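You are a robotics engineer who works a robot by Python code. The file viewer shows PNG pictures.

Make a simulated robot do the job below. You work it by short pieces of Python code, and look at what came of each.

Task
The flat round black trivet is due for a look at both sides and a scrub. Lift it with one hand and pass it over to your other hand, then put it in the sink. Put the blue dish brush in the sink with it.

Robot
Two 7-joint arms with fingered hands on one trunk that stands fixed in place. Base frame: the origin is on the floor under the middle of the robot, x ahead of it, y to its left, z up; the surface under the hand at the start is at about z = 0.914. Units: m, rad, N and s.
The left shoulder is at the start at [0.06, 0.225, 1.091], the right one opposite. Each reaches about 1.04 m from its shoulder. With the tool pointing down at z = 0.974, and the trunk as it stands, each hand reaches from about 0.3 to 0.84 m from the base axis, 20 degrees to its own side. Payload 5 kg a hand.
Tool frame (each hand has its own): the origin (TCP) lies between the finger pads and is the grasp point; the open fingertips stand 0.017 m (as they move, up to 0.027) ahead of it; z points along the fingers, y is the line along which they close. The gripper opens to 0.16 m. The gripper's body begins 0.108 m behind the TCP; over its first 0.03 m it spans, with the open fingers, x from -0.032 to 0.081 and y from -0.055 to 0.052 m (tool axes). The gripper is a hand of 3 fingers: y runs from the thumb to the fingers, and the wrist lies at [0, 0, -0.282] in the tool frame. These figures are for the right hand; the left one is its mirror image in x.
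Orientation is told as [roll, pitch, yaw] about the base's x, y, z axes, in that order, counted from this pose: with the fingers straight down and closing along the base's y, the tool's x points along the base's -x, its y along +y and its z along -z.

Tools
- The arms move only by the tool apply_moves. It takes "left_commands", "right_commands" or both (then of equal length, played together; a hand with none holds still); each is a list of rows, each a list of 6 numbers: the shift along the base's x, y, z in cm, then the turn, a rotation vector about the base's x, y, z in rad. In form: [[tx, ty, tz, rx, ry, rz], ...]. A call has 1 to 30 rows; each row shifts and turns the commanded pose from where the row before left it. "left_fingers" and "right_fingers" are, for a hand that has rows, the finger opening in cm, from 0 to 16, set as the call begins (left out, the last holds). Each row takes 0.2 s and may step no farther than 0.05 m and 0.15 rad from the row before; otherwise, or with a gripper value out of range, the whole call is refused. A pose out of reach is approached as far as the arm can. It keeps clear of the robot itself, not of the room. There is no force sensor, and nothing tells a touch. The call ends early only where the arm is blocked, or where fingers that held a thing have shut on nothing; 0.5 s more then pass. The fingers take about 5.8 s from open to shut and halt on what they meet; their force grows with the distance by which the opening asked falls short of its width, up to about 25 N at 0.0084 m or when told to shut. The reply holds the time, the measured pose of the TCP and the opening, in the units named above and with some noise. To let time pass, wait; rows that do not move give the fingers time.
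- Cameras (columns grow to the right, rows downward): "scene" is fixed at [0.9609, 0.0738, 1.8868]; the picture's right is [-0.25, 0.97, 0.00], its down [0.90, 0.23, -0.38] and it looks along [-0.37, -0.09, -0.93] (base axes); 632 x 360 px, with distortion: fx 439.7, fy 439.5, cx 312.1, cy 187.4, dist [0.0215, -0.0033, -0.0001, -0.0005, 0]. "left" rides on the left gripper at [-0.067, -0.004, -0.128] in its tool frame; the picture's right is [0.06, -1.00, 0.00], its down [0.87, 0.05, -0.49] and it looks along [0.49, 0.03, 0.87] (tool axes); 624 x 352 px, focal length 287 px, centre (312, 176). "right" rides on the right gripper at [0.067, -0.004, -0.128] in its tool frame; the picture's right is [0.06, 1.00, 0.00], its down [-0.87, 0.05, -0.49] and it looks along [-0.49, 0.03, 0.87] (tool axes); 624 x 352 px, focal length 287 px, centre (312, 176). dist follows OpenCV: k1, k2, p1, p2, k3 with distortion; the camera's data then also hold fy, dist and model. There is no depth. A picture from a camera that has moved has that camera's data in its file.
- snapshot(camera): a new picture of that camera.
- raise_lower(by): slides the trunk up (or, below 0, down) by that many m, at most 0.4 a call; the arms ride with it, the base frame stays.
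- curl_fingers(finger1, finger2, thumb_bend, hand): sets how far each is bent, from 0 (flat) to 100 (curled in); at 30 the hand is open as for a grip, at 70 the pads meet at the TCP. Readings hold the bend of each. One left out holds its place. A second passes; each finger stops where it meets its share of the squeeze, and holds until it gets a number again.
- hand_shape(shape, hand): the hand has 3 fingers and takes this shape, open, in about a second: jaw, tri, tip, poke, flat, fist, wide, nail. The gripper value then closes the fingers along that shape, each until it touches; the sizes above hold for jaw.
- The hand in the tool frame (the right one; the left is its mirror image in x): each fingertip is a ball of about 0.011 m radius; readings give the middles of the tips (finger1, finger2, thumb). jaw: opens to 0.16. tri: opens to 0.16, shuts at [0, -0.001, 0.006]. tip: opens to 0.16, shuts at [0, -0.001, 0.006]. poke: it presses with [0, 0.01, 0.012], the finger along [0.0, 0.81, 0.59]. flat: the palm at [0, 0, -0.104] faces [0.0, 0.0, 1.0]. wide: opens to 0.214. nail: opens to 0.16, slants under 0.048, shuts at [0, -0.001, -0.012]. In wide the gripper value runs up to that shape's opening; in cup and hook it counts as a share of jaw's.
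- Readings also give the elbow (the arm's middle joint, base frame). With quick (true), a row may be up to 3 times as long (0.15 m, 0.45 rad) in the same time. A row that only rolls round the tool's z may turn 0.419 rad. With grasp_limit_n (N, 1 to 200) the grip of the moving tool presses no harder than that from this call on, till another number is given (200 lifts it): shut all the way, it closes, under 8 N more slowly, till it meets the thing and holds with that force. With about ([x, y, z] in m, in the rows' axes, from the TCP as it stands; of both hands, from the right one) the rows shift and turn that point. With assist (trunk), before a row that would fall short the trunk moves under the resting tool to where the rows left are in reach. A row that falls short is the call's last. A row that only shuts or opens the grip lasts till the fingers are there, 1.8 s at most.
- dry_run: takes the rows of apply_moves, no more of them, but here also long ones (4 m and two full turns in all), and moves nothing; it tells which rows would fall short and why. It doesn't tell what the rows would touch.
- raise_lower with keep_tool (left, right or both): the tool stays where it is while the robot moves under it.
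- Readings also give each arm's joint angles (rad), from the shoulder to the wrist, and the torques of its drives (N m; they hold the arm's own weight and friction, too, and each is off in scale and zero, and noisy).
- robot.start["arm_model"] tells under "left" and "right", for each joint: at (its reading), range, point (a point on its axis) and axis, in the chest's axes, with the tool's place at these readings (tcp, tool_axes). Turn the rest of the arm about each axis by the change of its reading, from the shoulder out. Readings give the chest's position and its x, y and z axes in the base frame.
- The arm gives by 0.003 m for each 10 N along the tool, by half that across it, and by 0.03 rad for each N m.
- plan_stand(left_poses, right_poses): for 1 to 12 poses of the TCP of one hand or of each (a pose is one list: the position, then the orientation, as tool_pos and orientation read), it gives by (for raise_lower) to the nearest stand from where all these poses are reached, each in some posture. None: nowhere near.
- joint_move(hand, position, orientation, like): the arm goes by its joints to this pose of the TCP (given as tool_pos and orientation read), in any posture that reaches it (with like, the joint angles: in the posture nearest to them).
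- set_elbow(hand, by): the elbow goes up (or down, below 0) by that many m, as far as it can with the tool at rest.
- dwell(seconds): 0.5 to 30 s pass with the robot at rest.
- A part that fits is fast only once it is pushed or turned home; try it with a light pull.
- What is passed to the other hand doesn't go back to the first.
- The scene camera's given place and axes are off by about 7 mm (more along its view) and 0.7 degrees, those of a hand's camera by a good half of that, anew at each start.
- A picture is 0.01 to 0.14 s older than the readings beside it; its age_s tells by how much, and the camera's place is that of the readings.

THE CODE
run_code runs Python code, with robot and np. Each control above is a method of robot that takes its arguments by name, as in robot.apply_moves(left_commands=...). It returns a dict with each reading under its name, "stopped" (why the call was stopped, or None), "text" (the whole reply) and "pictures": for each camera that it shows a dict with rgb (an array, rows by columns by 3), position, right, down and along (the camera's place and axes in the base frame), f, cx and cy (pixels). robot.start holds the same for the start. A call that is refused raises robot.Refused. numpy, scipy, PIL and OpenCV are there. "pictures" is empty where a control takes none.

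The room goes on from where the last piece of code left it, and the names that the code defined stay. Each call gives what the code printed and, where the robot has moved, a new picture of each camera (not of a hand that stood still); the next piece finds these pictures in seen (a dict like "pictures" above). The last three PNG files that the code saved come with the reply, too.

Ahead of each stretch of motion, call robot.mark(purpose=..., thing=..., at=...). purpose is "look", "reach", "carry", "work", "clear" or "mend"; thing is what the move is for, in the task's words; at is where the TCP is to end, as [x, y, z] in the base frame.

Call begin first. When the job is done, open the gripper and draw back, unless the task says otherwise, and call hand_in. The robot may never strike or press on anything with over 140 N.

Request:
begin()

```text
The code runs in /workdir/runs/start0.
time_s: 0.0
left_tool_pos: [0.6142, 0.2748, 1.1768]
left_orientation: [0.0, 0.001, 0.001]
left_grip_width: 0.1602
left_shape: jaw
left_bend: [30.0, 30.0, 30.0]
left_fingertips: [[-0.0158, 0.0909, 0.0054], [0.0144, 0.0912, 0.0053], [0.0, -0.0921, 0.0044]]
left_joint angles: [-0.166, 0.433, -0.037, 1.208, -0.934, 1.883, 1.115]
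left_joint torques: [-8.35, -20.71, 4.31, -10.74, 0.01, 0.05, 0.02]
left_elbow: [0.2589, 0.3106, 1.4299]
right_tool_pos: [0.5599, -0.2633, 1.1367]
right_orientation: [-0.001, 0.001, 0.0]
right_grip_width: 0.1597
right_shape: jaw
right_bend: [30.0, 30.0, 30.0]
right_fingertips: [[0.015, 0.0891, 0.0072], [-0.0149, 0.0894, 0.0067], [-0.0001, -0.0921, 0.0052]]
right_joint angles: [-0.255, 0.297, -0.131, 1.531, -0.808, 1.642, -1.864]
right_joint torques: [-6.29, -22.39, 5.88, -7.02, 0.14, 0.13, 0.05]
right_elbow: [0.21, -0.3204, 1.4537]
trunk travel left (down, up): [-0.479, 0.111]
chest position: [-0.0012, -0.0002, 1.0914]
chest axes: [[1.0, -0.0002, -0.0001], [0.0002, 1.0, 0.0], [0.0001, 0.0, 1.0]]
at 0 s; pictures: scene, right, left
```

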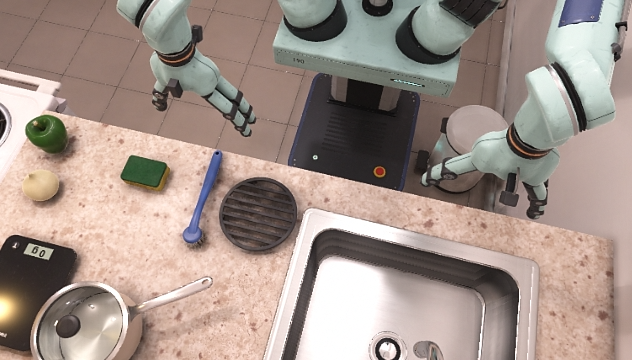

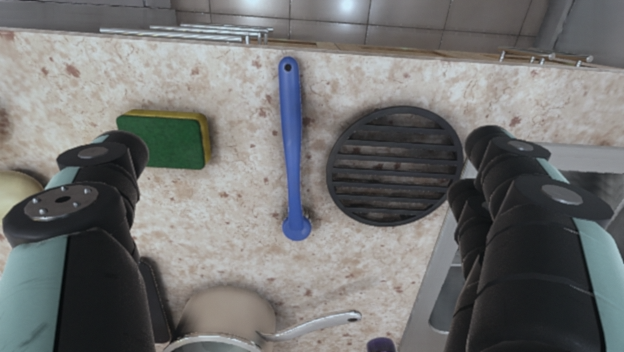

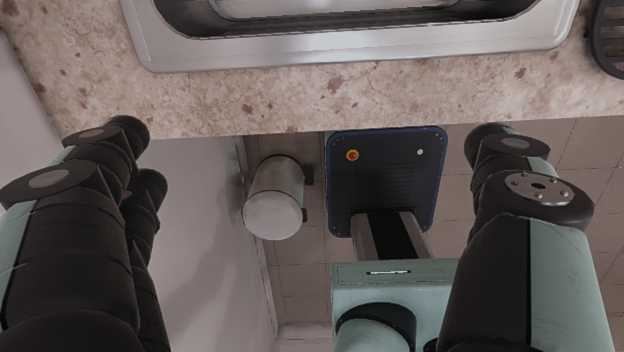

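```python
import cv2, json
from PIL import Image
S=robot.start
print(S.keys())
for k,p in S['pictures'].items():
    print(k,{a:(np.round(b,4).tolist() if a!='rgb' and not isinstance(b,str) else (b.shape if a=='rgb' else b)) for a,b in p.items()})
print(json.dumps(S['arm_model'],default=lambda o:np.round(o,4).tolist()))
def crop(p,box,name,s=4):
    im=Image.fromarray(p['rgb']).crop(box); im=im.resize((im.width*s,im.height*s),Image.LANCZOS); im.save(name)
crop(S['pictures']['scene'],(160,130,340,280),'a.png',6)
crop(S['pictures']['right'],(250,40,500,260),'b.png',5)
crop(S['pictures']['scene'],(0,0,632,360),'c.png',2)
print([m for m in dir(robot) if not m.startswith('_')])
```

```text
dict_keys(['stopped', 'text', 'time_s', 'left_tool_pos', 'left_orientation', 'left_grip_width', 'left_shape', 'left_bend', 'left_fingertips', 'left_joint angles', 'left_joint torques', 'left_elbow', 'right_tool_pos', 'right_orientation', 'right_grip_width', 'right_shape', 'right_bend', 'right_fingertips', 'right_joint angles', 'right_joint torques', 'right_elbow', 'trunk travel left (down, up)', 'chest position', 'chest axes', 'pictures', 'arm_model'])
scene {'position': [0.9609, 0.0738, 1.8868], 'right': [-0.2507, 0.9681, 0.0], 'down': [0.8964, 0.2322, -0.3775], 'along': [-0.3654, -0.0946, -0.926], 'f': 439.7, 'cx': 312.1, 'cy': 187.4, 'fy': 439.5, 'dist': [0.0215, -0.0033, -0.0001, -0.0005, 0.0], 'model': 'radial', 'age_s': 0.014, 'rgb': (360, 632, 3)}
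right {'position': [0.4948, -0.2668, 1.2655], 'right': [-0.0619, 0.9981, -0.0006], 'down': [0.8696, 0.0543, 0.4907], 'along': [0.4898, 0.0298, -0.8714], 'f': 286.8, 'cx': 312.0, 'cy': 176.0, 'age_s': 0.021, 'rgb': (352, 624, 3)}
left {'position': [0.6806, 0.2708, 1.3047], 'right': [-0.062, -0.998, -0.0007], 'down': [-0.8687, 0.0536, 0.4924], 'along': [-0.4914, 0.031, -0.8703], 'f': 286.8, 'cx': 312.0, 'cy': 176.0, 'age_s': 0.026, 'rgb': (352, 624, 3)}
{"left": {"at": [-0.16633, 0.43232, -0.03665, 1.20707, -0.93393, 1.88338, 1.11561], "range": [[-2.25147, 2.25147], [-1.46608, 2.05949], [-2.56563, 2.56563], [0.03491, 2.56563], [-2.86234, 2.86234], [-2.86234, 2.86234], [-3.00197, 3.00197]], "point": [[0.0599, 0.1663, -0.1603], [0.0599, 0.2248, 0.0001], [0.1097, 0.2545, 0.1057], [0.2609, 0.314, 0.3385], [0.3752, 0.3098, 0.3731], [0.6129, 0.2746, 0.3686], [0.6129, 0.2746, 0.2986]], "axis": [[-0.0001, 0.3429, 0.9394], [0.1655, 0.9264, -0.3381], [-0.413, -0.2462, -0.8768], [0.1326, 0.9362, -0.3254], [-0.989, 0.1467, 0.0189], [-0.3808, 0.7777, 0.5001], [-0.0006, -0.0002, 1.0]], "slides": [false, false, false, false, false, false, false], "tcp": [0.6131, 0.2746, 0.0869], "tool_axes": [[-1.0, 0.0002, -0.0006], [0.0002, 1.0, 0.0002], [0.0006, 0.0002, -1.0]]}, "right": {"at": [-0.25499, 0.29671, -0.1316, 1.531, -0.80774, 1.64183, -1.86384], "range": [[-2.25147, 2.25147], [-1.46608, 2.05949], [-2.56563, 2.56563], [0.03491, 2.56563], [-2.86234, 2.86234], [-2.86234, 2.86234], [-3.00197, 3.00197]], "point": [[0.0599, -0.1663, -0.1603], [0.0599, -0.2248, 0.0001], [0.094, -0.256, 0.1114], [0.2105, -0.3207, 0.362], [0.3287, -0.3091, 0.376], [0.5596, -0.2624, 0.3287], [0.5596, -0.2624, 0.2587]], "axis": [[0.0001, 0.3429, -0.9394], [-0.2523, 0.909, 0.3318], [0.2829, -0.2586, 0.9236], [-0.1287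, 0.944, 0.3038], [0.961, 0.1944, -0.1969], [0.2504, 0.829, -0.5001], [0.0001, 0.0001, -1.0]], "slides": [false, false, false, false, false, false, false], "tcp": [0.5596, -0.2624, 0.047], "tool_axes": [[-1.0, 0.0002, -0.0001], [0.0002, 1.0, 0.0001], [0.0001, 0.0001, -1.0]]}}
['Refused', 'start']
at 0 s; pictures: a.png, b.png, c.png
```

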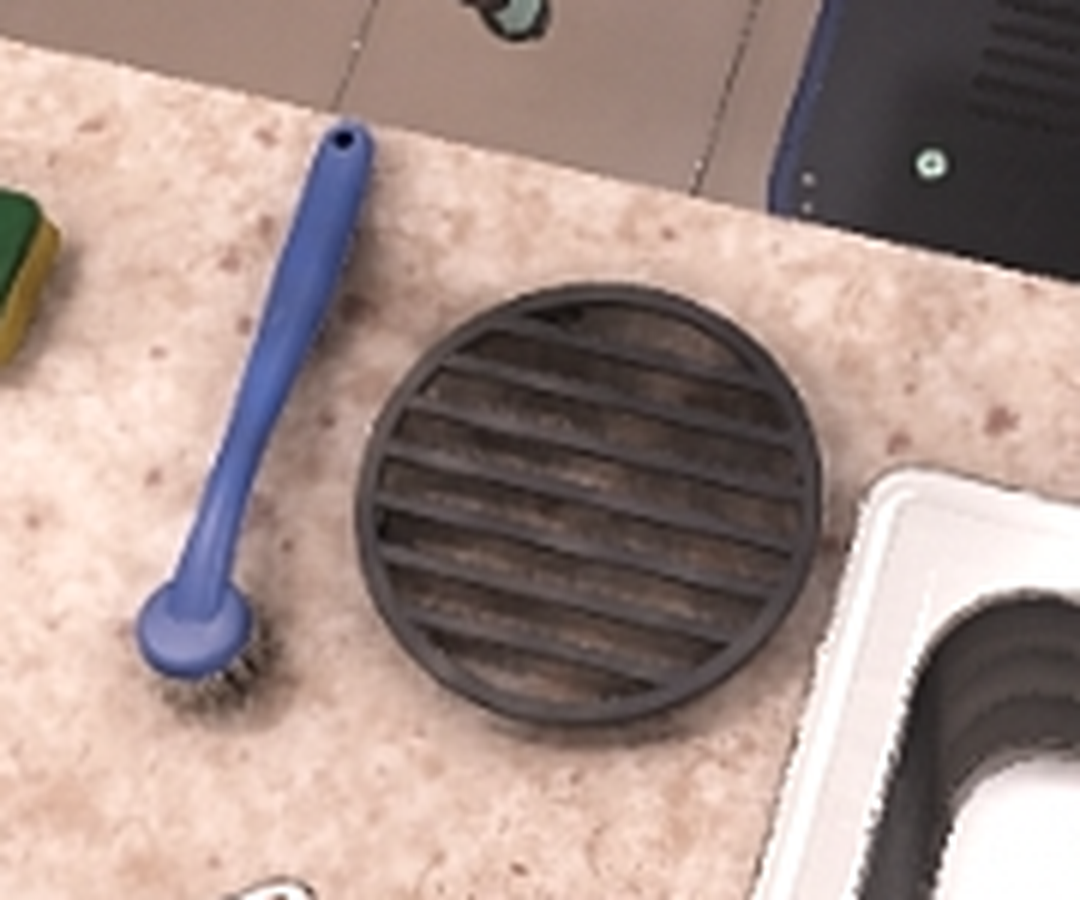

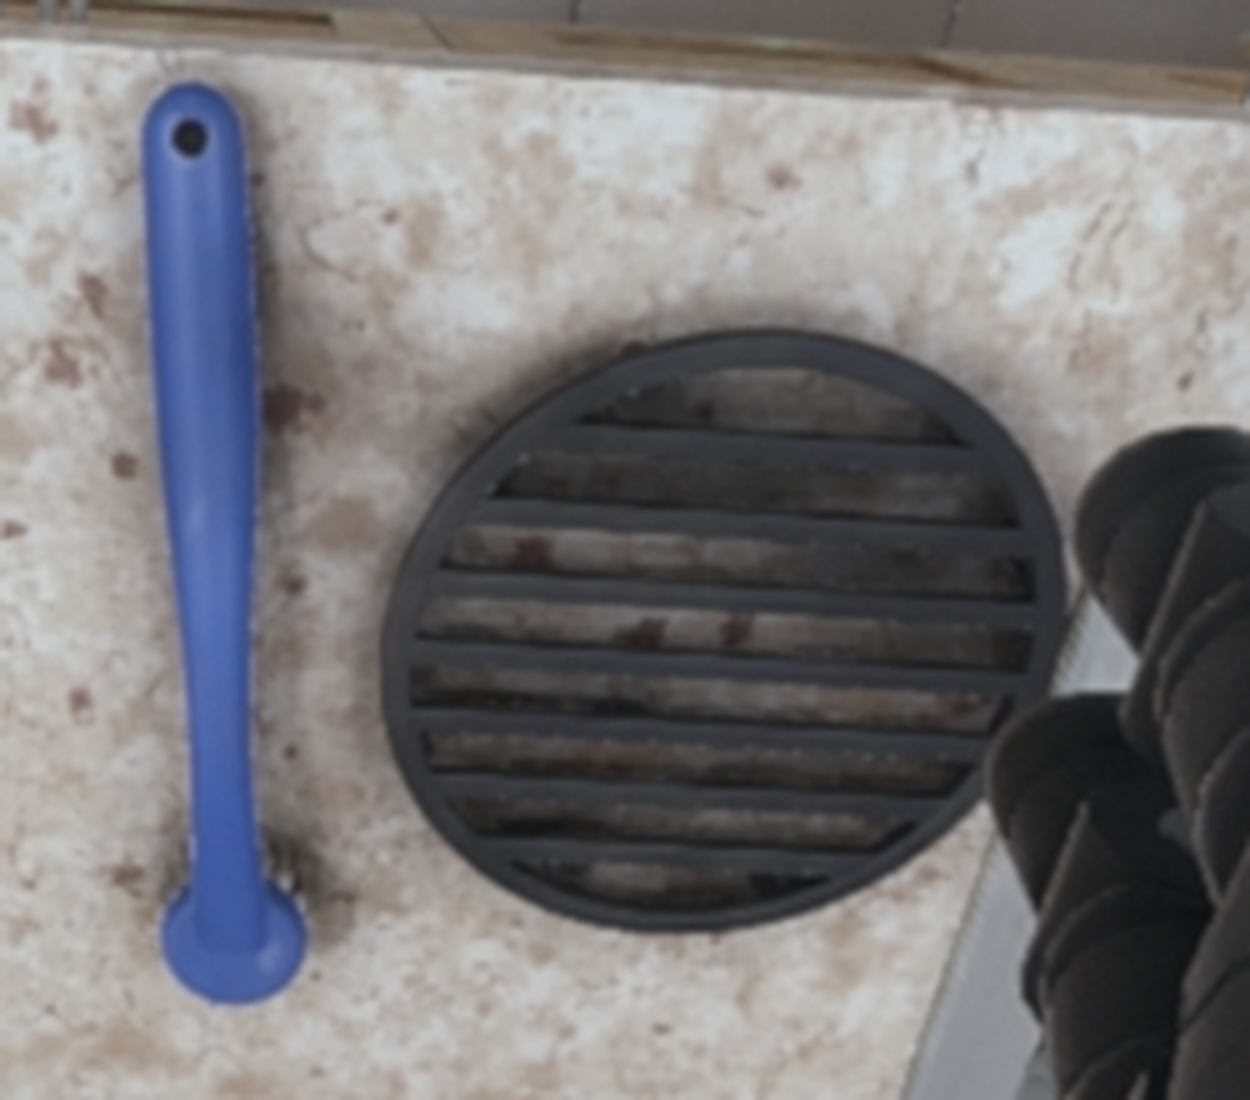

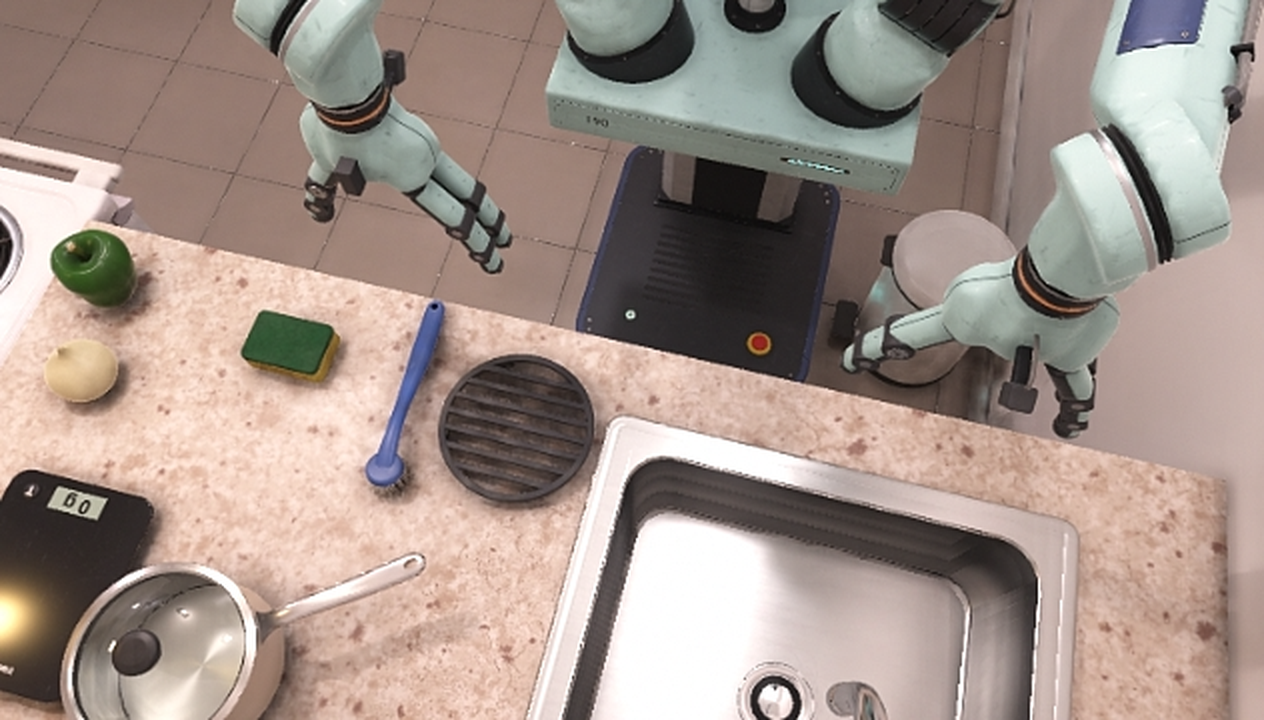

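```python
def ray(p,u,v):
    if 'dist' in p:
        K=np.array([[p['f'],0,p['cx']],[0,p.get('fy',p['f']),p['cy']],[0,0,1.]])
        x,y=cv2.undistortPoints(np.array([[[u,v]]],float),K,np.array(p['dist'],float))[0,0]
    else:
        x=(u-p['cx'])/p['f'];y=(v-p['cy'])/p['f']
    d=np.array(p['along'])+x*np.array(p['right'])+y*np.array(p['down'])
    return np.array(p['position']),d/np.linalg.norm(d)
def onz(p,u,v,z):
    o,d=ray(p,u,v); return o+d*(z-o[2])/d[2]
def proj(p,P):
    P=np.atleast_2d(np.array(P,float))-np.array(p['position'])
    x=P@np.array(p['right']);y=P@np.array(p['down']);z=P@np.array(p['along'])
    x=x/z;y=y/z
    if 'dist' in p:
        k1,k2,p1,p2,k3=p['dist'];r2=x*x+y*y;s=1+k1*r2+k2*r2**2+k3*r2**3
        x,y=x*s+2*p1*x*y+p2*(r2+2*x*x),y*s+p1*(r2+2*y*y)+2*p2*x*y
    return np.c_[p['cx']+p['f']*x,p['cy']+p.get('fy',p['f'])*y]
def tri(*obs):
    A=np.zeros((3,3));b=np.zeros(3);rs=[]
    for p,u,v in obs:
        o,d=ray(p,u,v);M=np.eye(3)-np.outer(d,d);A+=M;b+=M@o;rs.append((o,M))
    X=np.linalg.solve(A,b)
    return X,[float(np.linalg.norm(M@(X-o))) for o,M in rs]
np.set_printoptions(precision=4,suppress=True)
sc=S['pictures']['scene'];rc=S['pictures']['right'];lc=S['pictures']['left']
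A=lambda u,v:(160+(u+.5)/6-.5,130+(v+.5)/6-.5)
B=lambda u,v:(250+(u+.5)/5-.5,40+(v+.5)/5-.5)
C=lambda u,v:((u+.5)/2-.5,(v+.5)/2-.5)
print('hole',tri((sc,*A(343,138)),(rc,*B(190,137))))
print('head',tri((sc,*A(194,627)),(rc,*B(234,940))))
print('speck',tri((sc,*A(350,304)),(rc,*B(288,405))))
print('speck',tri((sc,*A(668,233)),(rc,*B(1185,380))))
print('speck',tri((sc,*A(230,262)),(rc,*B(63,360))))
print('speck',tri((sc,*A(152,476)),(rc,*B(80,700))))
print('speck',tri((sc,*A(325,422)),(rc,*B(292,583))))
ps=[(610,282),(822,495),(580,726),(355,510),(430,350),(760,345),(755,660),(425,662)]
pr=[(770,328),(1064,590),(680,932),(381,670),(500,435),(980,420),(940,830),(460,855)]
def circ(P):
    P=np.array(P)[:,:2];M=np.c_[2*P,np.ones(len(P))];s=np.linalg.lstsq(M,(P**2).sum(1),rcond=None)[0]
    r=np.sqrt(s[2]+s[0]**2+s[1]**2);return s[:2],r,np.linalg.norm(P-s[:2],axis=1)-r
for z in (0.914,0.925,0.935,0.945):
    print(z,circ([onz(sc,*A(*q),z) for q in ps])[:2],circ([onz(rc,*B(*q),z) for q in pr])[:2])
for n,q in dict(sinkNR=(612,418),sinkNL=(1078,520),sinkR2=(528,715),sinkL2=(1072,715),inNR=(640,462),inNL=(1035,550),inR=(570,715),inL=(1035,715),edge1=(100,223),edge2=(1228,480),panh=(415,563),sponge=(290,340)).items():
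    print(n,onz(sc,*C(*q),0.914))
for z in (0.78,0.74,0.70):
    print(z,[onz(sc,*C(*q),z) for q in [(775,697),(650,515),(965,590),(590,715),(965,715)]])
```

```text
hole (array([ 0.5468, -0.2855,  0.9086]), [0.007644230612840014, 0.007644230612840142])
head (array([ 0.7641, -0.2645,  0.9353]), [0.009195456660042638, 0.009195456660042504])
speck (array([ 0.6136, -0.2599,  0.9006]), [0.006628389363913216, 0.006628389363913271])
speck (array([ 0.5781, -0.1079,  1.0012]), [0.014570054582244394, 0.014570054582244352])
speck (array([ 0.6062, -0.3172,  0.8969]), [0.008479515179709737, 0.00847951517970974])
speck (array([ 0.7035, -0.3125,  0.9054]), [0.009136049678947785, 0.009136049678947567])
speck (array([ 0.6647, -0.2545,  0.9002]), [0.008212310165025181, 0.008212310165025235])
0.914 (array([ 0.6695, -0.1317]), np.float64(0.0908136050453753)) (array([ 0.6805, -0.1427]), np.float64(0.09380482663541063))
0.925 (array([ 0.6728, -0.1294]), np.float64(0.08978672423174164)) (array([ 0.6747, -0.1466]), np.float64(0.09086925595834518))
0.935 (array([ 0.6758, -0.1273]), np.float64(0.0888531962193511)) (array([ 0.6694, -0.1501]), np.float64(0.08820055534282646))
0.945 (array([ 0.6788, -0.1252]), np.float64(0.08791966820696179)) (array([ 0.6641, -0.1537]), np.float64(0.08553185472731026))
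sinkNR [ 0.6331 -0.0264  0.914 ]
sinkNL [0.619 0.507 0.914]
sinkR2 [ 0.9675 -0.0271  0.914 ]
sinkL2 [0.8263 0.513  0.914 ]
inNR [0.6767 0.0184 0.914 ]
inNL [0.6649 0.4636 0.914 ]
inR [0.9568 0.0147 0.914 ]
inL [0.836  0.4765 0.914 ]
edge1 [ 0.5417 -0.7251  0.914 ]
edge2 [0.5299 0.6666 0.914 ]
panh [ 0.8499 -0.1924  0.914 ]
sponge [ 0.6339 -0.4292  0.914 ]
0.78 [array([0.8765, 0.2352, 0.78  ]), array([0.7025, 0.0403, 0.78  ]), array([0.6956, 0.4383, 0.78  ]), array([0.9504, 0.0292, 0.78  ]), array([0.8396, 0.4534, 0.78  ])]
0.74 [array([0.8735, 0.2411, 0.74  ]), array([0.6931, 0.0391, 0.74  ]), array([0.6861, 0.4514, 0.74  ]), array([0.95  , 0.0276, 0.74  ]), array([0.8352, 0.4671, 0.74  ])]
0.7 [array([0.8704, 0.2469, 0.7   ]), array([0.6838, 0.0379, 0.7   ]), array([0.6765, 0.4646, 0.7   ]), array([0.9496, 0.026 , 0.7   ]), array([0.8308, 0.4808, 0.7   ])]
at 0 s; pictures: none, as the robot has not moved
```

```python
from scipy.spatial.transform import Rotation as Rot
R0=np.diag([-1.,1,-1])
def Rof(o): return Rot.from_euler('xyz',o).as_matrix()@R0
def oOf(R): return Rot.from_matrix(R@R0.T).as_euler('xyz')
def tips(r,h): return np.array(r[h+'_tool_pos'])+np.array(r[h+'_fingertips'])@Rof(r[h+'_orientation']).T
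def avg(cam,n=6):
    ps=[robot.snapshot(camera=cam) for i in range(n)]
    p=dict(ps[0]['pictures'][cam]); p['rgb']=np.mean([q['pictures'][cam]['rgb'] for q in ps],0).round().astype(np.uint8)
    for k in('position','right','down','along'): p[k]=np.mean([q['pictures'][cam][k] for q in ps],0)
    return p
def view(p,box,name,s=4,balls=(),lines=(),gamma=1.):
    im=(255*(p['rgb']/255.)**gamma).astype(np.uint8)
    im=np.array(Image.fromarray(im).crop(box).resize(((box[2]-box[0])*s,(box[3]-box[1])*s),Image.LANCZOS))
    T=lambda q:((q+.5-np.array(box[:2]))*s-.5)
    for P,r in balls:
        P=np.array(P);d=P-np.array(p['position']);D=np.linalg.norm(d);d/=D
        a=np.cross(d,[0.1,0.2,1]);a/=np.linalg.norm(a);b=np.cross(d,a);t=np.linspace(0,2*np.pi,40)
        q=T(proj(p,P+r*(np.outer(np.cos(t),a)+np.outer(np.sin(t),b))))
        cv2.polylines(im,[q.round().astype(np.int32)],True,(255,0,0),1)
    for L in lines:
        cv2.polylines(im,[T(proj(p,L)).round().astype(np.int32)],False,(0,255,0),1)
    Image.fromarray(im).save(name)
sc0=avg('scene');rc0=avg('right');lc0=avg('left')
bl=[(P,0.011) for h in('left','right') for P in tips(S,h)]
view(sc0,(130,30,280,150),'a.png',7,balls=bl)
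view(sc0,(410,110,570,230),'b.png',7,balls=bl)
view(rc0,(0,0,624,352),'c.png',2,balls=bl[3:],gamma=0.7)
print(robot.snapshot(camera='scene').keys())
```

```text
dict_keys(['stopped', 'text', 'taken', 'pictures'])
at 0 s; pictures: a.png, b.png, c.png
```

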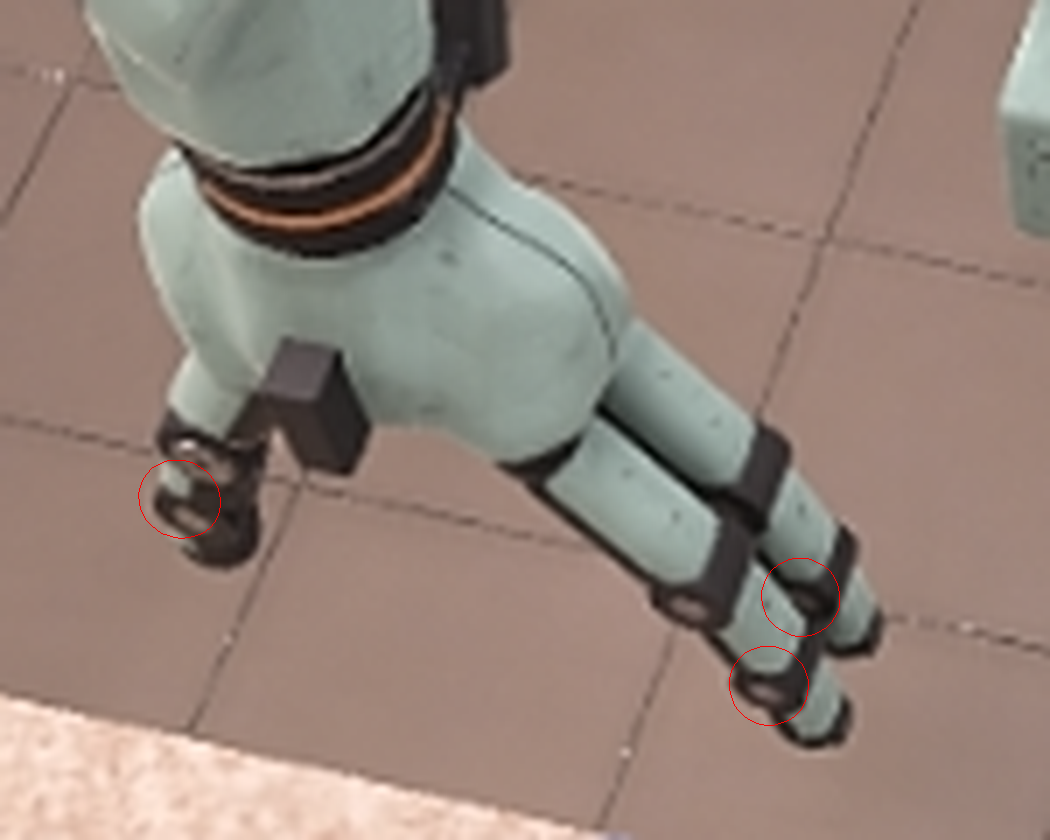

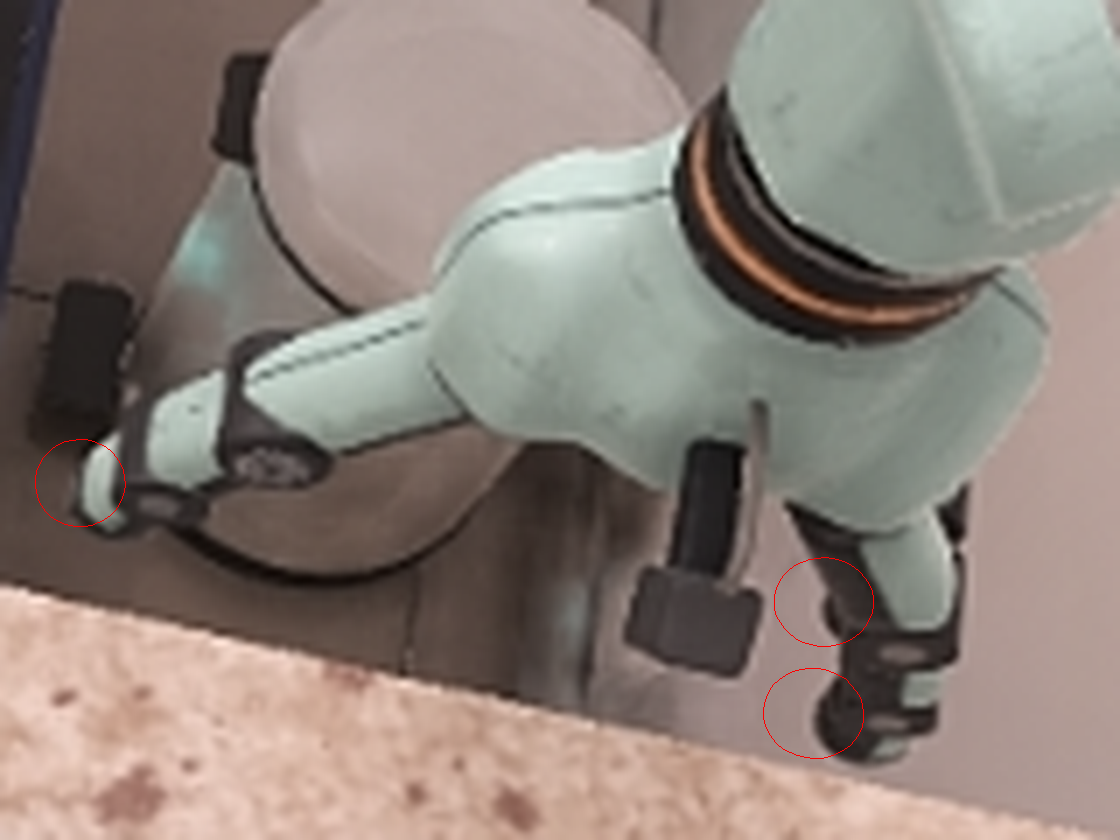

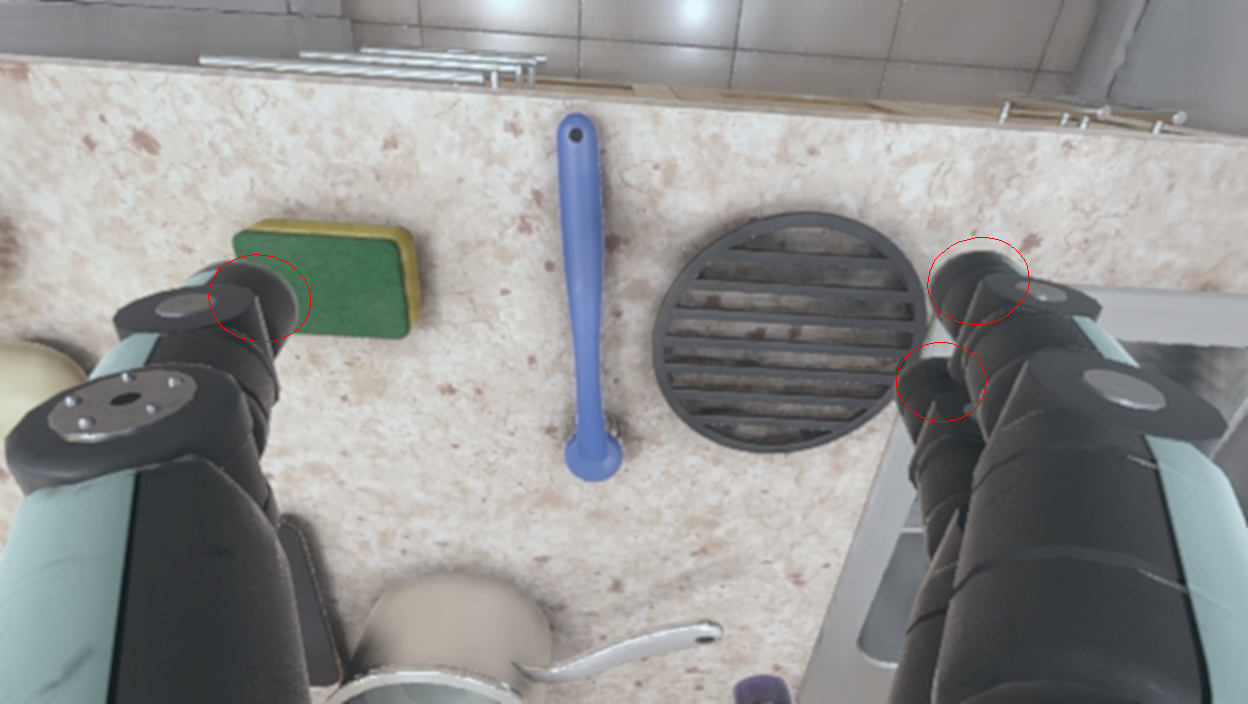

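```python
from scipy.optimize import least_squares
corr={k:np.zeros(6) for k in('scene','right','left')}
def fix(p,cam,c=None):
    c=corr[cam] if c is None else c
    M=np.c_[p['right'],p['down'],p['along']];q=dict(p)
    q['position']=np.array(p['position'])+M@c[:3]
    M2=M@Rot.from_rotvec(c[3:]).as_matrix();q['right'],q['down'],q['along']=M2.T
    return q
def ortho(p,z,xr=(0.5,1.1),yr=(-0.7,0.7),res=0.001):
    xs=np.arange(*xr,res);ys=np.arange(*yr,res);X,Y=np.meshgrid(xs,ys,indexing='ij')
    P=np.c_[X.ravel(),Y.ravel(),np.full(X.size,z)]
    q=proj(p,P).astype(np.float32)
    q[(P-np.array(p['position']))@np.array(p['along'])<0.02]=-100
    q=q.reshape(*X.shape,2)
    return cv2.remap(p['rgb'],q[...,0],q[...,1],cv2.INTER_CUBIC)
ZC=0.914
def free(x,y):
    if x<0.56 or x>0.95 or y>0.62 or y<-0.55: return False
    if x>0.60 and -0.07<y<0.54: return False
    if np.hypot(x-0.672,y+0.145)<0.115: return False
    if x<0.82 and abs(y+0.28)<0.04: return False
    if abs(x-0.635)<0.07 and abs(y+0.44)<0.085: return False
    if x>0.82 and y<-0.16: return False
    return True
def match(a,ca,b,cb,w=20,sr=14,thr=0.7):
    pa,pb=fix(a,ca),fix(b,cb)
    def g(p):
        o=cv2.cvtColor(ortho(p,ZC),cv2.COLOR_RGB2GRAY).astype(np.float32)
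        return cv2.GaussianBlur(o,(0,0),1.5)-cv2.GaussianBlur(o,(0,0),8),o
    (Ia,oa),(Ib,ob)=g(pa),g(pb);out=[]
    for i in range(w+sr,600-w-sr,15):
        for j in range(w+sr,1400-w-sr,15):
            x,y=0.5+i*.001,-0.7+j*.001
            if not free(x,y):continue
            if oa[i-w:i+w+1,j-w:j+w+1].min()<60 or ob[i-w:i+w+1,j-w:j+w+1].min()<60: continue
            r=cv2.matchTemplate(Ib[i-w-sr:i+w+sr+1,j-w-sr:j+w+sr+1],Ia[i-w:i+w+1,j-w:j+w+1],cv2.TM_CCOEFF_NORMED)
            k,l=np.unravel_index(r.argmax(),r.shape)
            if r[k,l]<thr or not(0<k<2*sr and 0<l<2*sr):continue
            f=lambda m,c,p:0.5*(m-p)/(m-2*c+p)
            dx=(k-sr+f(*r[k-1:k+2,l]))*.001;dy=(l-sr+f(*r[k,l-1:l+2]))*.001
            out.append((*proj(pa,[x,y,ZC])[0],*proj(pb,[x+dx,y+dy,ZC])[0]))
    return (a,ca,b,cb,np.array(out))
tr,tl=tips(S,'right'),tips(S,'left')
a7=lambda u,v:(130+(u+.5)/7-.5,30+(v+.5)/7-.5); b7=lambda u,v:(410+(u+.5)/7-.5,110+(v+.5)/7-.5)
known=[(sc0,'scene',tr[0],a7(846,622),.7),(sc0,'scene',tr[1],a7(814,712),.7),(sc0,'scene',tr[2],a7(221,530),.7),
       (sc0,'scene',tl[2],b7(119,497),.7),(sc0,'scene',tl[0],b7(862,719),.7),(sc0,'scene',tl[1],b7(872,607),1.)]
def onzs(p,Q,z): return np.array([onz(p,u,v,z) for u,v in Q])
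def solve(ms,known):
    global ZC
    ks=list(corr)
    def res(x):
        c={k:x[6*i:6*i+6] for i,k in enumerate(ks)};z=x[-1];r=[[(z-0.914)/0.002]]
        for k in ks:
            s=1 if k=='scene' else .55
            r+= [c[k][:3]/(s*np.array([.005,.005,.008])),c[k][3:]/(s*0.009)]
        for p,cam,P,q,sg in known: r.append((proj(fix(p,cam,c[cam]),P)[0]-q)/sg)
        for a,ca,b,cb,M in ms:
            if len(M):
                e=(onzs(fix(a,ca,c[ca]),M[:,:2],z)-onzs(fix(b,cb,c[cb]),M[:,2:],z))[:,:2].ravel()/0.001
                e=np.sign(e)*np.sqrt(np.log1p(e*e))
                r.append(e*min(1,np.sqrt(25/len(M))))
        return np.concatenate(r)
    s=least_squares(res,np.r_[np.concatenate([corr[k] for k in ks]),ZC],x_scale=0.005)
    for i,k in enumerate(ks):corr[k]=s.x[6*i:6*i+6]
    ZC=s.x[-1];print(corr,ZC,s.cost,len(s.fun))
solve([],known)
ms=[match(sc0,'scene',rc0,'right'),match(sc0,'scene',lc0,'left')]
print([len(m[-1]) for m in ms])
solve(ms,known)
sF,rF,lF=fix(sc0,'scene'),fix(rc0,'right'),fix(lc0,'left')
for z in (0.92,0.925,0.93,0.935,0.94):
    print(z,circ([onz(sF,*A(*q),z) for q in ps])[:2],circ([onz(rF,*B(*q),z) for q in pr])[:2])
print('hole',tri((sF,*A(343,138)),(rF,*B(190,137))))
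print('head',tri((sF,*A(194,627)),(rF,*B(234,940))))
view(lF,(520,0,624,110),'a.png',8,gamma=0.5)
view(rF,(315,95,480,240),'b.png',7,gamma=0.5)
view(sF,(380,310,470,360),'c.png',10)
```

```text
{'scene': array([-0.0039, -0.0013, -0.0028,  0.0047, -0.0094,  0.008 ]), 'right': array([0., 0., 0., 0., 0., 0.]), 'left': array([0., 0., 0., 0., 0., 0.])} 0.914 3.036215943097278 31
[239, 147]
{'scene': array([-0.0055,  0.0002, -0.0029,  0.0064, -0.0076,  0.0081]), 'right': array([ 0.0014, -0.0002,  0.0014,  0.0047,  0.0032,  0.0032]), 'left': array([ 0.0026,  0.0021, -0.0024, -0.0016,  0.0022, -0.0038])} 0.9133196042948679 7.3890682798664855 803
0.92 (array([ 0.6676, -0.1465]), np.float64(0.09097858553708034)) (array([ 0.6752, -0.1427]), np.float64(0.09168564412087686))
0.925 (array([ 0.6691, -0.1454]), np.float64(0.09050933364335392)) (array([ 0.6726, -0.1445]), np.float64(0.09035372112376817))
0.93 (array([ 0.6706, -0.1443]), np.float64(0.09004008174963438)) (array([ 0.6699, -0.1463]), np.float64(0.089021798126657))
0.935 (array([ 0.6721, -0.1432]), np.float64(0.08957082985590505)) (array([ 0.6673, -0.1481]), np.float64(0.08768987512954361))
0.94 (array([ 0.6737, -0.142 ]), np.float64(0.0891015779621791)) (array([ 0.6647, -0.1498]), np.float64(0.08635795213243444))
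hole (array([ 0.5459, -0.2883,  0.9277]), [0.0001656811700919642, 0.00016568117009215321])
head (array([ 0.7595, -0.2702,  0.9423]), [0.0001504662514710572, 0.0001504662514711364])
at 0 s; pictures: a.png, b.png, c.png
```

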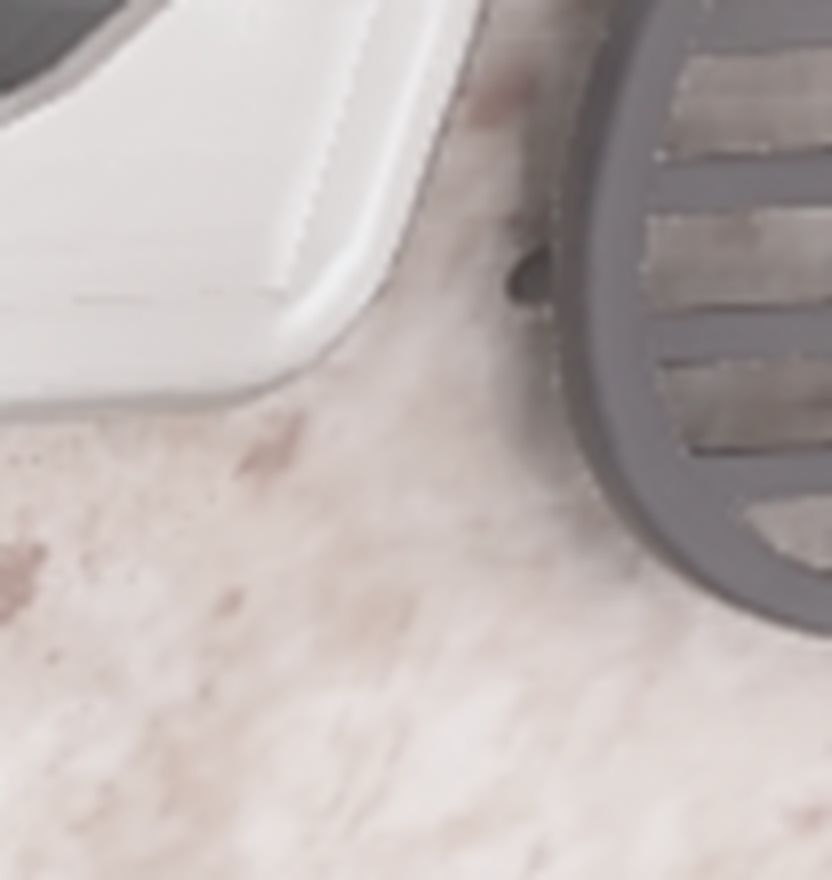

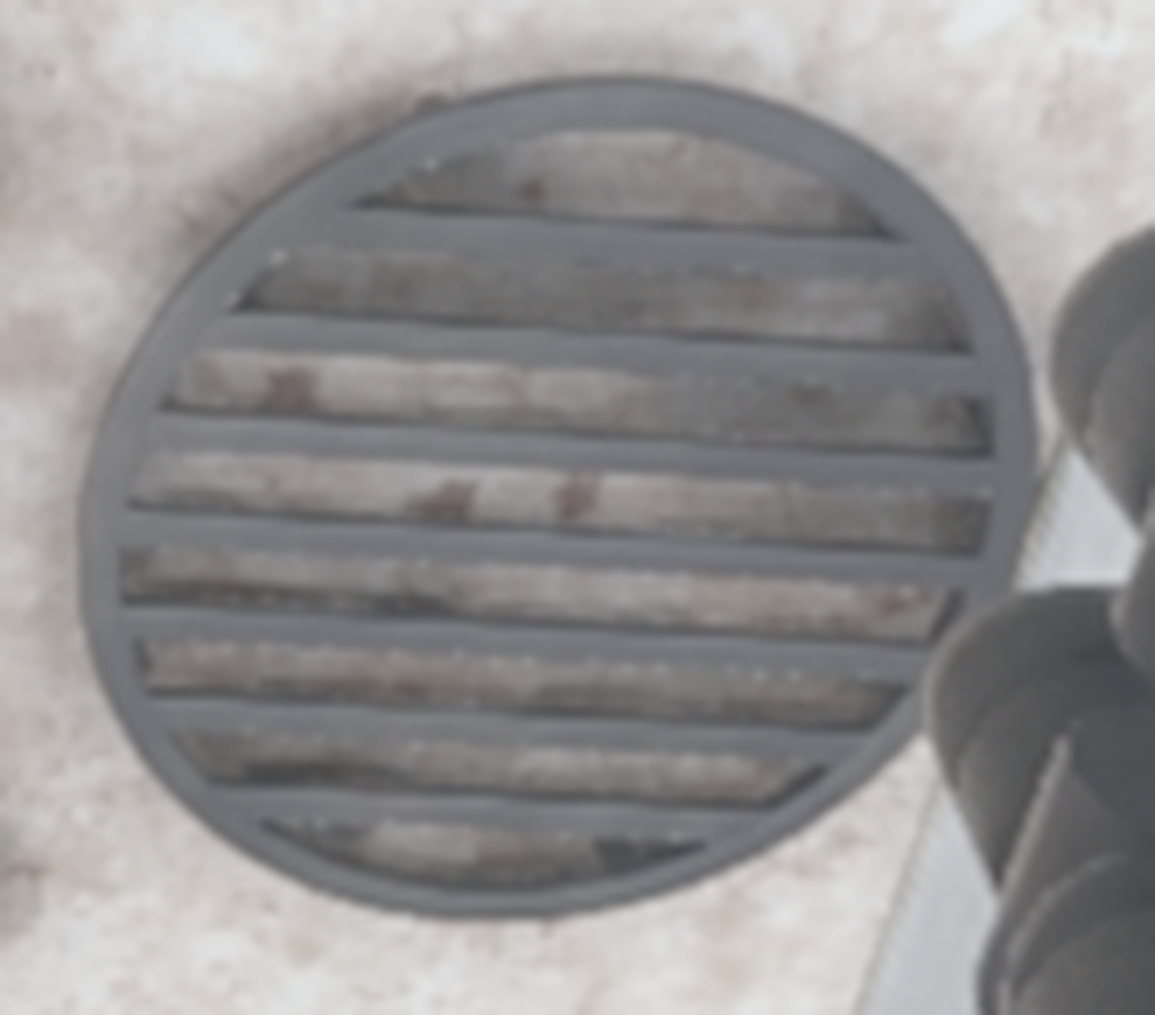

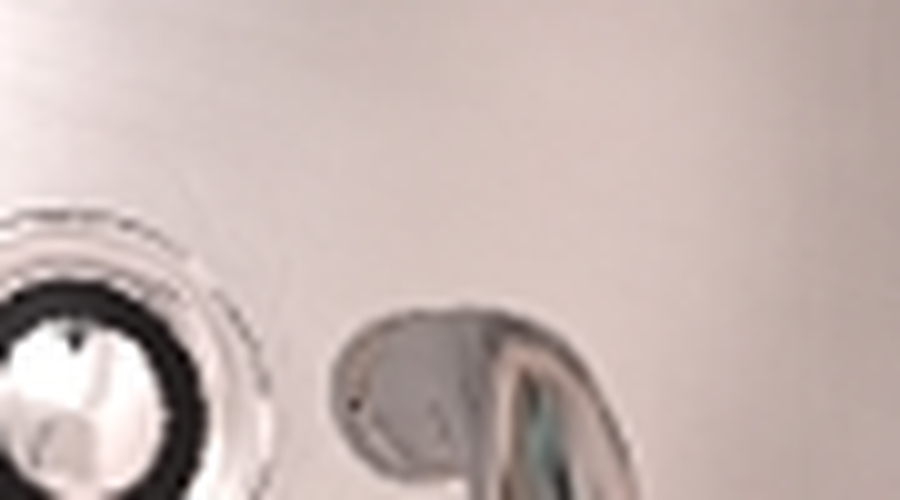

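```python
def ring(c,r,n=(0,0,1),N=120):
    n=np.array(n,float);a=np.cross(n,[1,0.01,0.01]);a/=np.linalg.norm(a);b=np.cross(n,a);t=np.linspace(0,2*np.pi,N)
    return np.array(c)+r*(np.outer(np.cos(t),a)+np.outer(np.sin(t),b))
L8=lambda u,v:(520+(u+.5)/8-.5,(v+.5)/8-.5);R7=lambda u,v:(315+(u+.5)/7-.5,95+(v+.5)/7-.5)
top=[(lF,L8(588,280)),(lF,L8(610,100)),(sF,A(610,282)),(sF,A(355,510)),(sF,A(430,350)),(rF,R7(500,919)),(rF,R7(800,845)),(rF,R7(200,812)),(rF,R7(1036,450))]
bot=[(lF,L8(553,300)),(lF,L8(580,100)),(lF,L8(600,497)),(sF,A(580,726)),(sF,A(755,660)),(sF,A(822,495)),(rF,R7(620,73)),(rF,R7(300,177)),(rF,R7(150,330))]
f=lambda x:[np.linalg.norm(onz(p,*q,x[3])[:2]-x[:2])-x[2] for p,q in top]+[np.linalg.norm(onz(p,*q,x[4])[:2]-x[:2])-x[2] for p,q in bot]
s=least_squares(f,[.67,-.145,.09,.93,.92]);print(s.x,s.fun)
TC=s.x.copy()
for n,q in dict(inNR=(660,460),inNL=(1000,536),inR=(570,715),inR0=(622,500),inL=(1035,715),inL0=(1035,590)).items():
    print(n,onz(sF,*C(*q),0.917))
for z in (0.78,0.74,0.70):
    print(z,[onz(sF,*C(*q),z) for q in [(775,697),(680,511),(930,572),(590,715),(965,715)]])
for z in (1.05,1.1,1.15,1.2,1.25):print('spout',onz(sF,421.5,349,z))
print('floor edge left cam',[onz(lF,320,13,z) for z in(.78,.74,.70)])
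print('wall foot',onz(sF,*C(975,400),0),onz(sF,*C(1008,50),0),onz(sF,*C(1228,480),.914))
Image.fromarray(ortho(sF,ZC)).save('a.png')
view(lF,(120,0,580,80),'b.png',3)
def rowto(p0,R_0,p1,R_1): return [*((np.array(p1)-p0)*100),*Rot.from_matrix(R_1@R_0.T).as_rotvec()]
RG=Rof([0,0,-np.pi/2]);RH=Rot.from_rotvec([np.pi/2,0,0]).as_matrix()@RG;LH=Rof([-np.pi/2,0,0])
pr0=np.array(S['right_tool_pos']);pl0=np.array(S['left_tool_pos'])
W=[(pr0,R0),([.67,-.145,1.0],RG),([.67,-.145,.925],RG),([.67,-.145,1.0],RG),([.62,-.02,1.14],RH)]
rows=[rowto(np.array(W[i][0]),W[i][1],*W[i+1]) for i in range(len(W)-1)]
print(robot.dry_run(right_commands=rows))
W=[(pl0,R0),([.62,.08,1.14],LH),([.62,-.02,1.14],LH),([.78,.2,1.05],R0),([.78,.2,.74],R0)]
rows=[rowto(np.array(W[i][0]),W[i][1],*W[i+1]) for i in range(len(W)-1)]
print(robot.dry_run(left_commands=rows))
```

```text
[ 0.6703 -0.1445  0.0894  0.9308  0.9249] [-0.0006  0.0006  0.0004  0.001   0.0004 -0.0014  0.0018 -0.0013 -0.0013
 -0.0004 -0.0001  0.0001 -0.0001  0.0014 -0.0006  0.0003 -0.0002 -0.0001]
inNR [0.6672 0.0253 0.917 ]
inNL [0.6606 0.4094 0.917 ]
inR [ 0.9555 -0.0013  0.917 ]
inR0 [ 0.7234 -0.0054  0.917 ]
inL [0.8374 0.4593 0.917 ]
inL0 [0.7105 0.4506 0.917 ]
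0.78 [array([0.8757, 0.2182, 0.78  ]), array([0.6854, 0.0598, 0.78  ]), array([0.6846, 0.3778, 0.78  ]), array([0.9486, 0.0116, 0.78  ]), array([0.84 , 0.436, 0.78 ])]
0.74 [array([0.8725, 0.2236, 0.74  ]), array([0.6754, 0.0595, 0.74  ]), array([0.6745, 0.3889, 0.74  ]), array([0.9481, 0.0095, 0.74  ]), array([0.8356, 0.4492, 0.74  ])]
0.7 [array([0.8694, 0.229 , 0.7   ]), array([0.6654, 0.0592, 0.7   ]), array([0.6645, 0.4001, 0.7   ]), array([0.9476, 0.0074, 0.7   ]), array([0.8311, 0.4624, 0.7   ])]
spout [0.8832 0.2411 1.05  ]
spout [0.888  0.2308 1.1   ]
spout [0.8928 0.2206 1.15  ]
spout [0.8975 0.2103 1.2   ]
spout [0.9023 0.2    1.25  ]
floor edge left cam [array([0.6793, 0.2557, 0.78  ]), array([0.6792, 0.2547, 0.74  ]), array([0.6792, 0.2538, 0.7   ])]
wall foot [0.0736 0.6485 0.    ] [-0.9704  0.6314  0.    ] [0.5327 0.651  0.914 ]
{'stopped': None, 'text': 'every row is in reach\nright fingertips at the last pose, as now bent (base frame): [[0.71, -0.012, 1.156], [0.71, -0.012, 1.126], [0.528, -0.014, 1.141]]', 'every row is in reach': '', 'right fingertips at the last pose, as now bent (base frame)': [[0.71, -0.012, 1.156], [0.71, -0.012, 1.126], [0.528, -0.014, 1.141]], 'pictures': {}}
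{'stopped': None, 'text': 'every row is in reach\nleft fingertips at the last pose, as now bent (base frame): [[0.794, 0.291, 0.735], [0.764, 0.291, 0.735], [0.779, 0.108, 0.736]]', 'every row is in reach': '', 'left fingertips at the last pose, as now bent (base frame)': [[0.794, 0.291, 0.735], [0.764, 0.291, 0.735], [0.779, 0.108, 0.736]], 'pictures': {}}
at 0 s; pictures: scene, a.png, b.png
```

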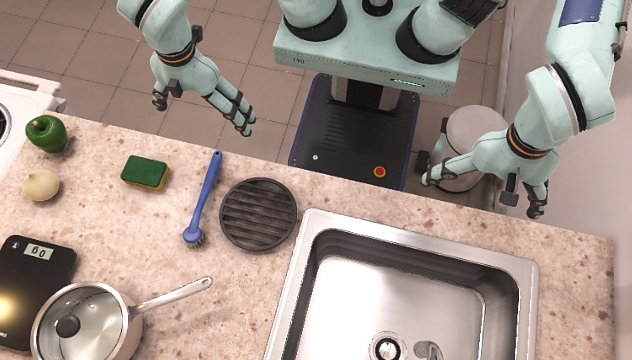

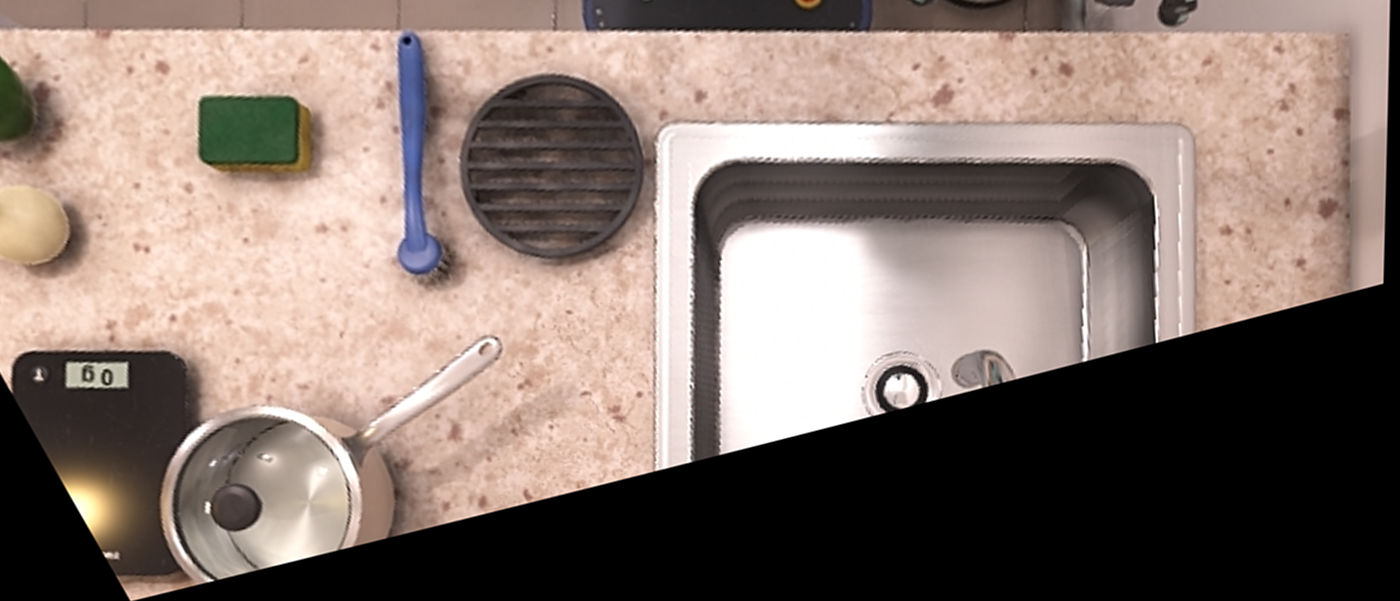

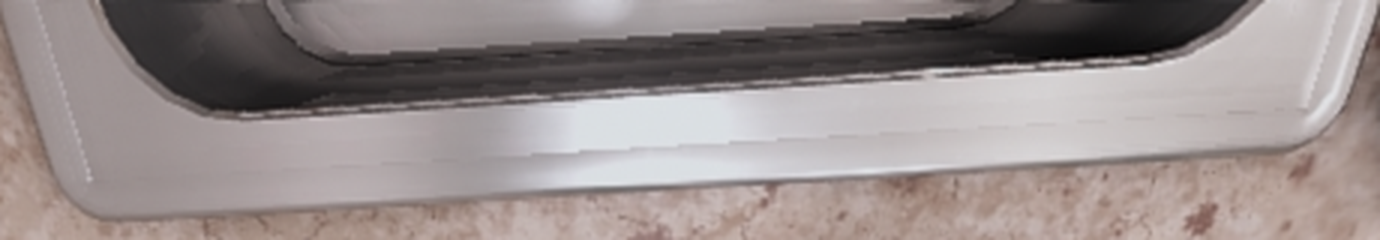

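```python
from scipy.spatial.transform import Slerp
cmd={'right':(pr0.copy(),R0.copy()),'left':(pl0.copy(),R0.copy())}
def bez(P,t):
    P=[np.array(p,float) for p in P]
    while len(P)>1:P=[(1-t)*a+t*b for a,b in zip(P,P[1:])]
    return P[0]
def ease(n):
    v=np.minimum(1,np.minimum(np.arange(n)+1,n-np.arange(n))/2.5);return np.cumsum(v)/v.sum()
def path(h,pts,R1=None,n=10,rs=(0,1)):
    p0,Ra=cmd[h];R1=Ra if R1 is None else R1
    ts=np.linspace(0,1,300);Q=np.array([bez([p0,*pts],t) for t in ts]);L=np.r_[0,np.cumsum(np.linalg.norm(np.diff(Q,axis=0),axis=1))]+ts*1e-9
    rv=Rot.from_matrix(R1@Ra.T).as_rotvec();out=[]
    for s in ease(n):
        p=np.array([np.interp(s*L[-1],L,Q[:,k]) for k in range(3)])
        out.append((p,Rot.from_rotvec(rv*np.clip((s-rs[0])/(rs[1]-rs[0]),0,1)).as_matrix()@Ra))
    return out
def rowsof(h,poses):
    W=[cmd[h],*poses];return [[float(v) for v in rowto(*W[i],*W[i+1])] for i in range(len(poses))]
def mx(rows): r=np.array(rows);return np.linalg.norm(r[:,:3],axis=1).max(),np.linalg.norm(r[:,3:],axis=1).max()
def show(r,hs=('left','right')):
    print('t',r['time_s'],'stopped',r['stopped'],'chest',r['chest position'])
    for h in hs:
        print(h,'cmd',cmd[h][0],oOf(cmd[h][1]))
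        for k in('tool_pos','orientation','grip_width','bend','fingertips','joint angles','joint torques','elbow'):print('  ',k,r[h+'_'+k])
    print([l for l in r['text'].split('\n') if not l.startswith(('left_','right_','time_s','chest','trunk'))])
def go(right=None,left=None,**kw):
    global last
    a={};hs=[]
    for h,P in(('right',right),('left',left)):
        if P is not None:a[h+'_commands']=rowsof(h,P);hs.append(h)
    last=robot.apply_moves(**a,**kw)
    for h,P in(('right',right),('left',left)):
        if P is not None:cmd[h]=P[-1]
    show(last,hs);return last
hov=[0.6703,-0.1445,0.975]
P=path('right',[[0.66,-0.155,1.08],hov],RG,n=13,rs=(0,1));print(mx(rowsof('right',P)))
robot.mark(purpose='reach',thing='black trivet',at=[0.6703,-0.1445,0.928])
r=robot.hand_shape(shape='wide',hand='right');show(r,['right'])
r=go(right=P)
```

```text
(np.float64(2.112075851158192), np.float64(0.13778915147323673))
t 0.9 stopped None chest [-0.0012, -0.0002, 1.0914]
right cmd [ 0.5599 -0.2633  1.1367] [0. 0. 0.]
   tool_pos [0.5599, -0.2631, 1.1367]
   orientation [-0.001, 0.001, 0.0]
   grip_width 0.2105
   bend [9.0, 9.0, 0.0]
   fingertips [[0.0143, 0.1173, -0.0116], [-0.0155, 0.1173, -0.0113], [-0.0005, -0.119, -0.0145]]
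   joint angles [-0.255, 0.297, -0.131, 1.531, -0.808, 1.642, -1.864]
   joint torques [-6.19, -22.8, 5.9, -6.7, 0.14, 0.25, 0.02]
   elbow [0.21, -0.3204, 1.4537]
[]
t 4.0 stopped None chest [-0.0011, -0.0002, 1.0914]
right cmd [ 0.6703 -0.1445  0.975 ] [ 0.      0.     -1.5708]
   tool_pos [0.6694, -0.1434, 0.9753]
   orientation [-0.004, -0.004, -1.571]
   grip_width 0.2132
   bend [7.0, 7.0, 0.0]
   fingertips [[0.0154, 0.1193, -0.0113], [-0.0148, 0.1189, -0.0117], [-0.0005, -0.119, -0.0145]]
   joint angles [-0.412, 0.764, -0.33, 1.349, -0.506, 1.321, -0.145]
   joint torques [-8.64, -34.94, 3.77, -6.92, 0.19, 0.13, 0.04]
   elbow [0.3435, -0.211, 1.3771]
["right joints allow a turn about the tool's z of: [4.887, -3.142]"]
at 4 s; pictures: scene, right
```

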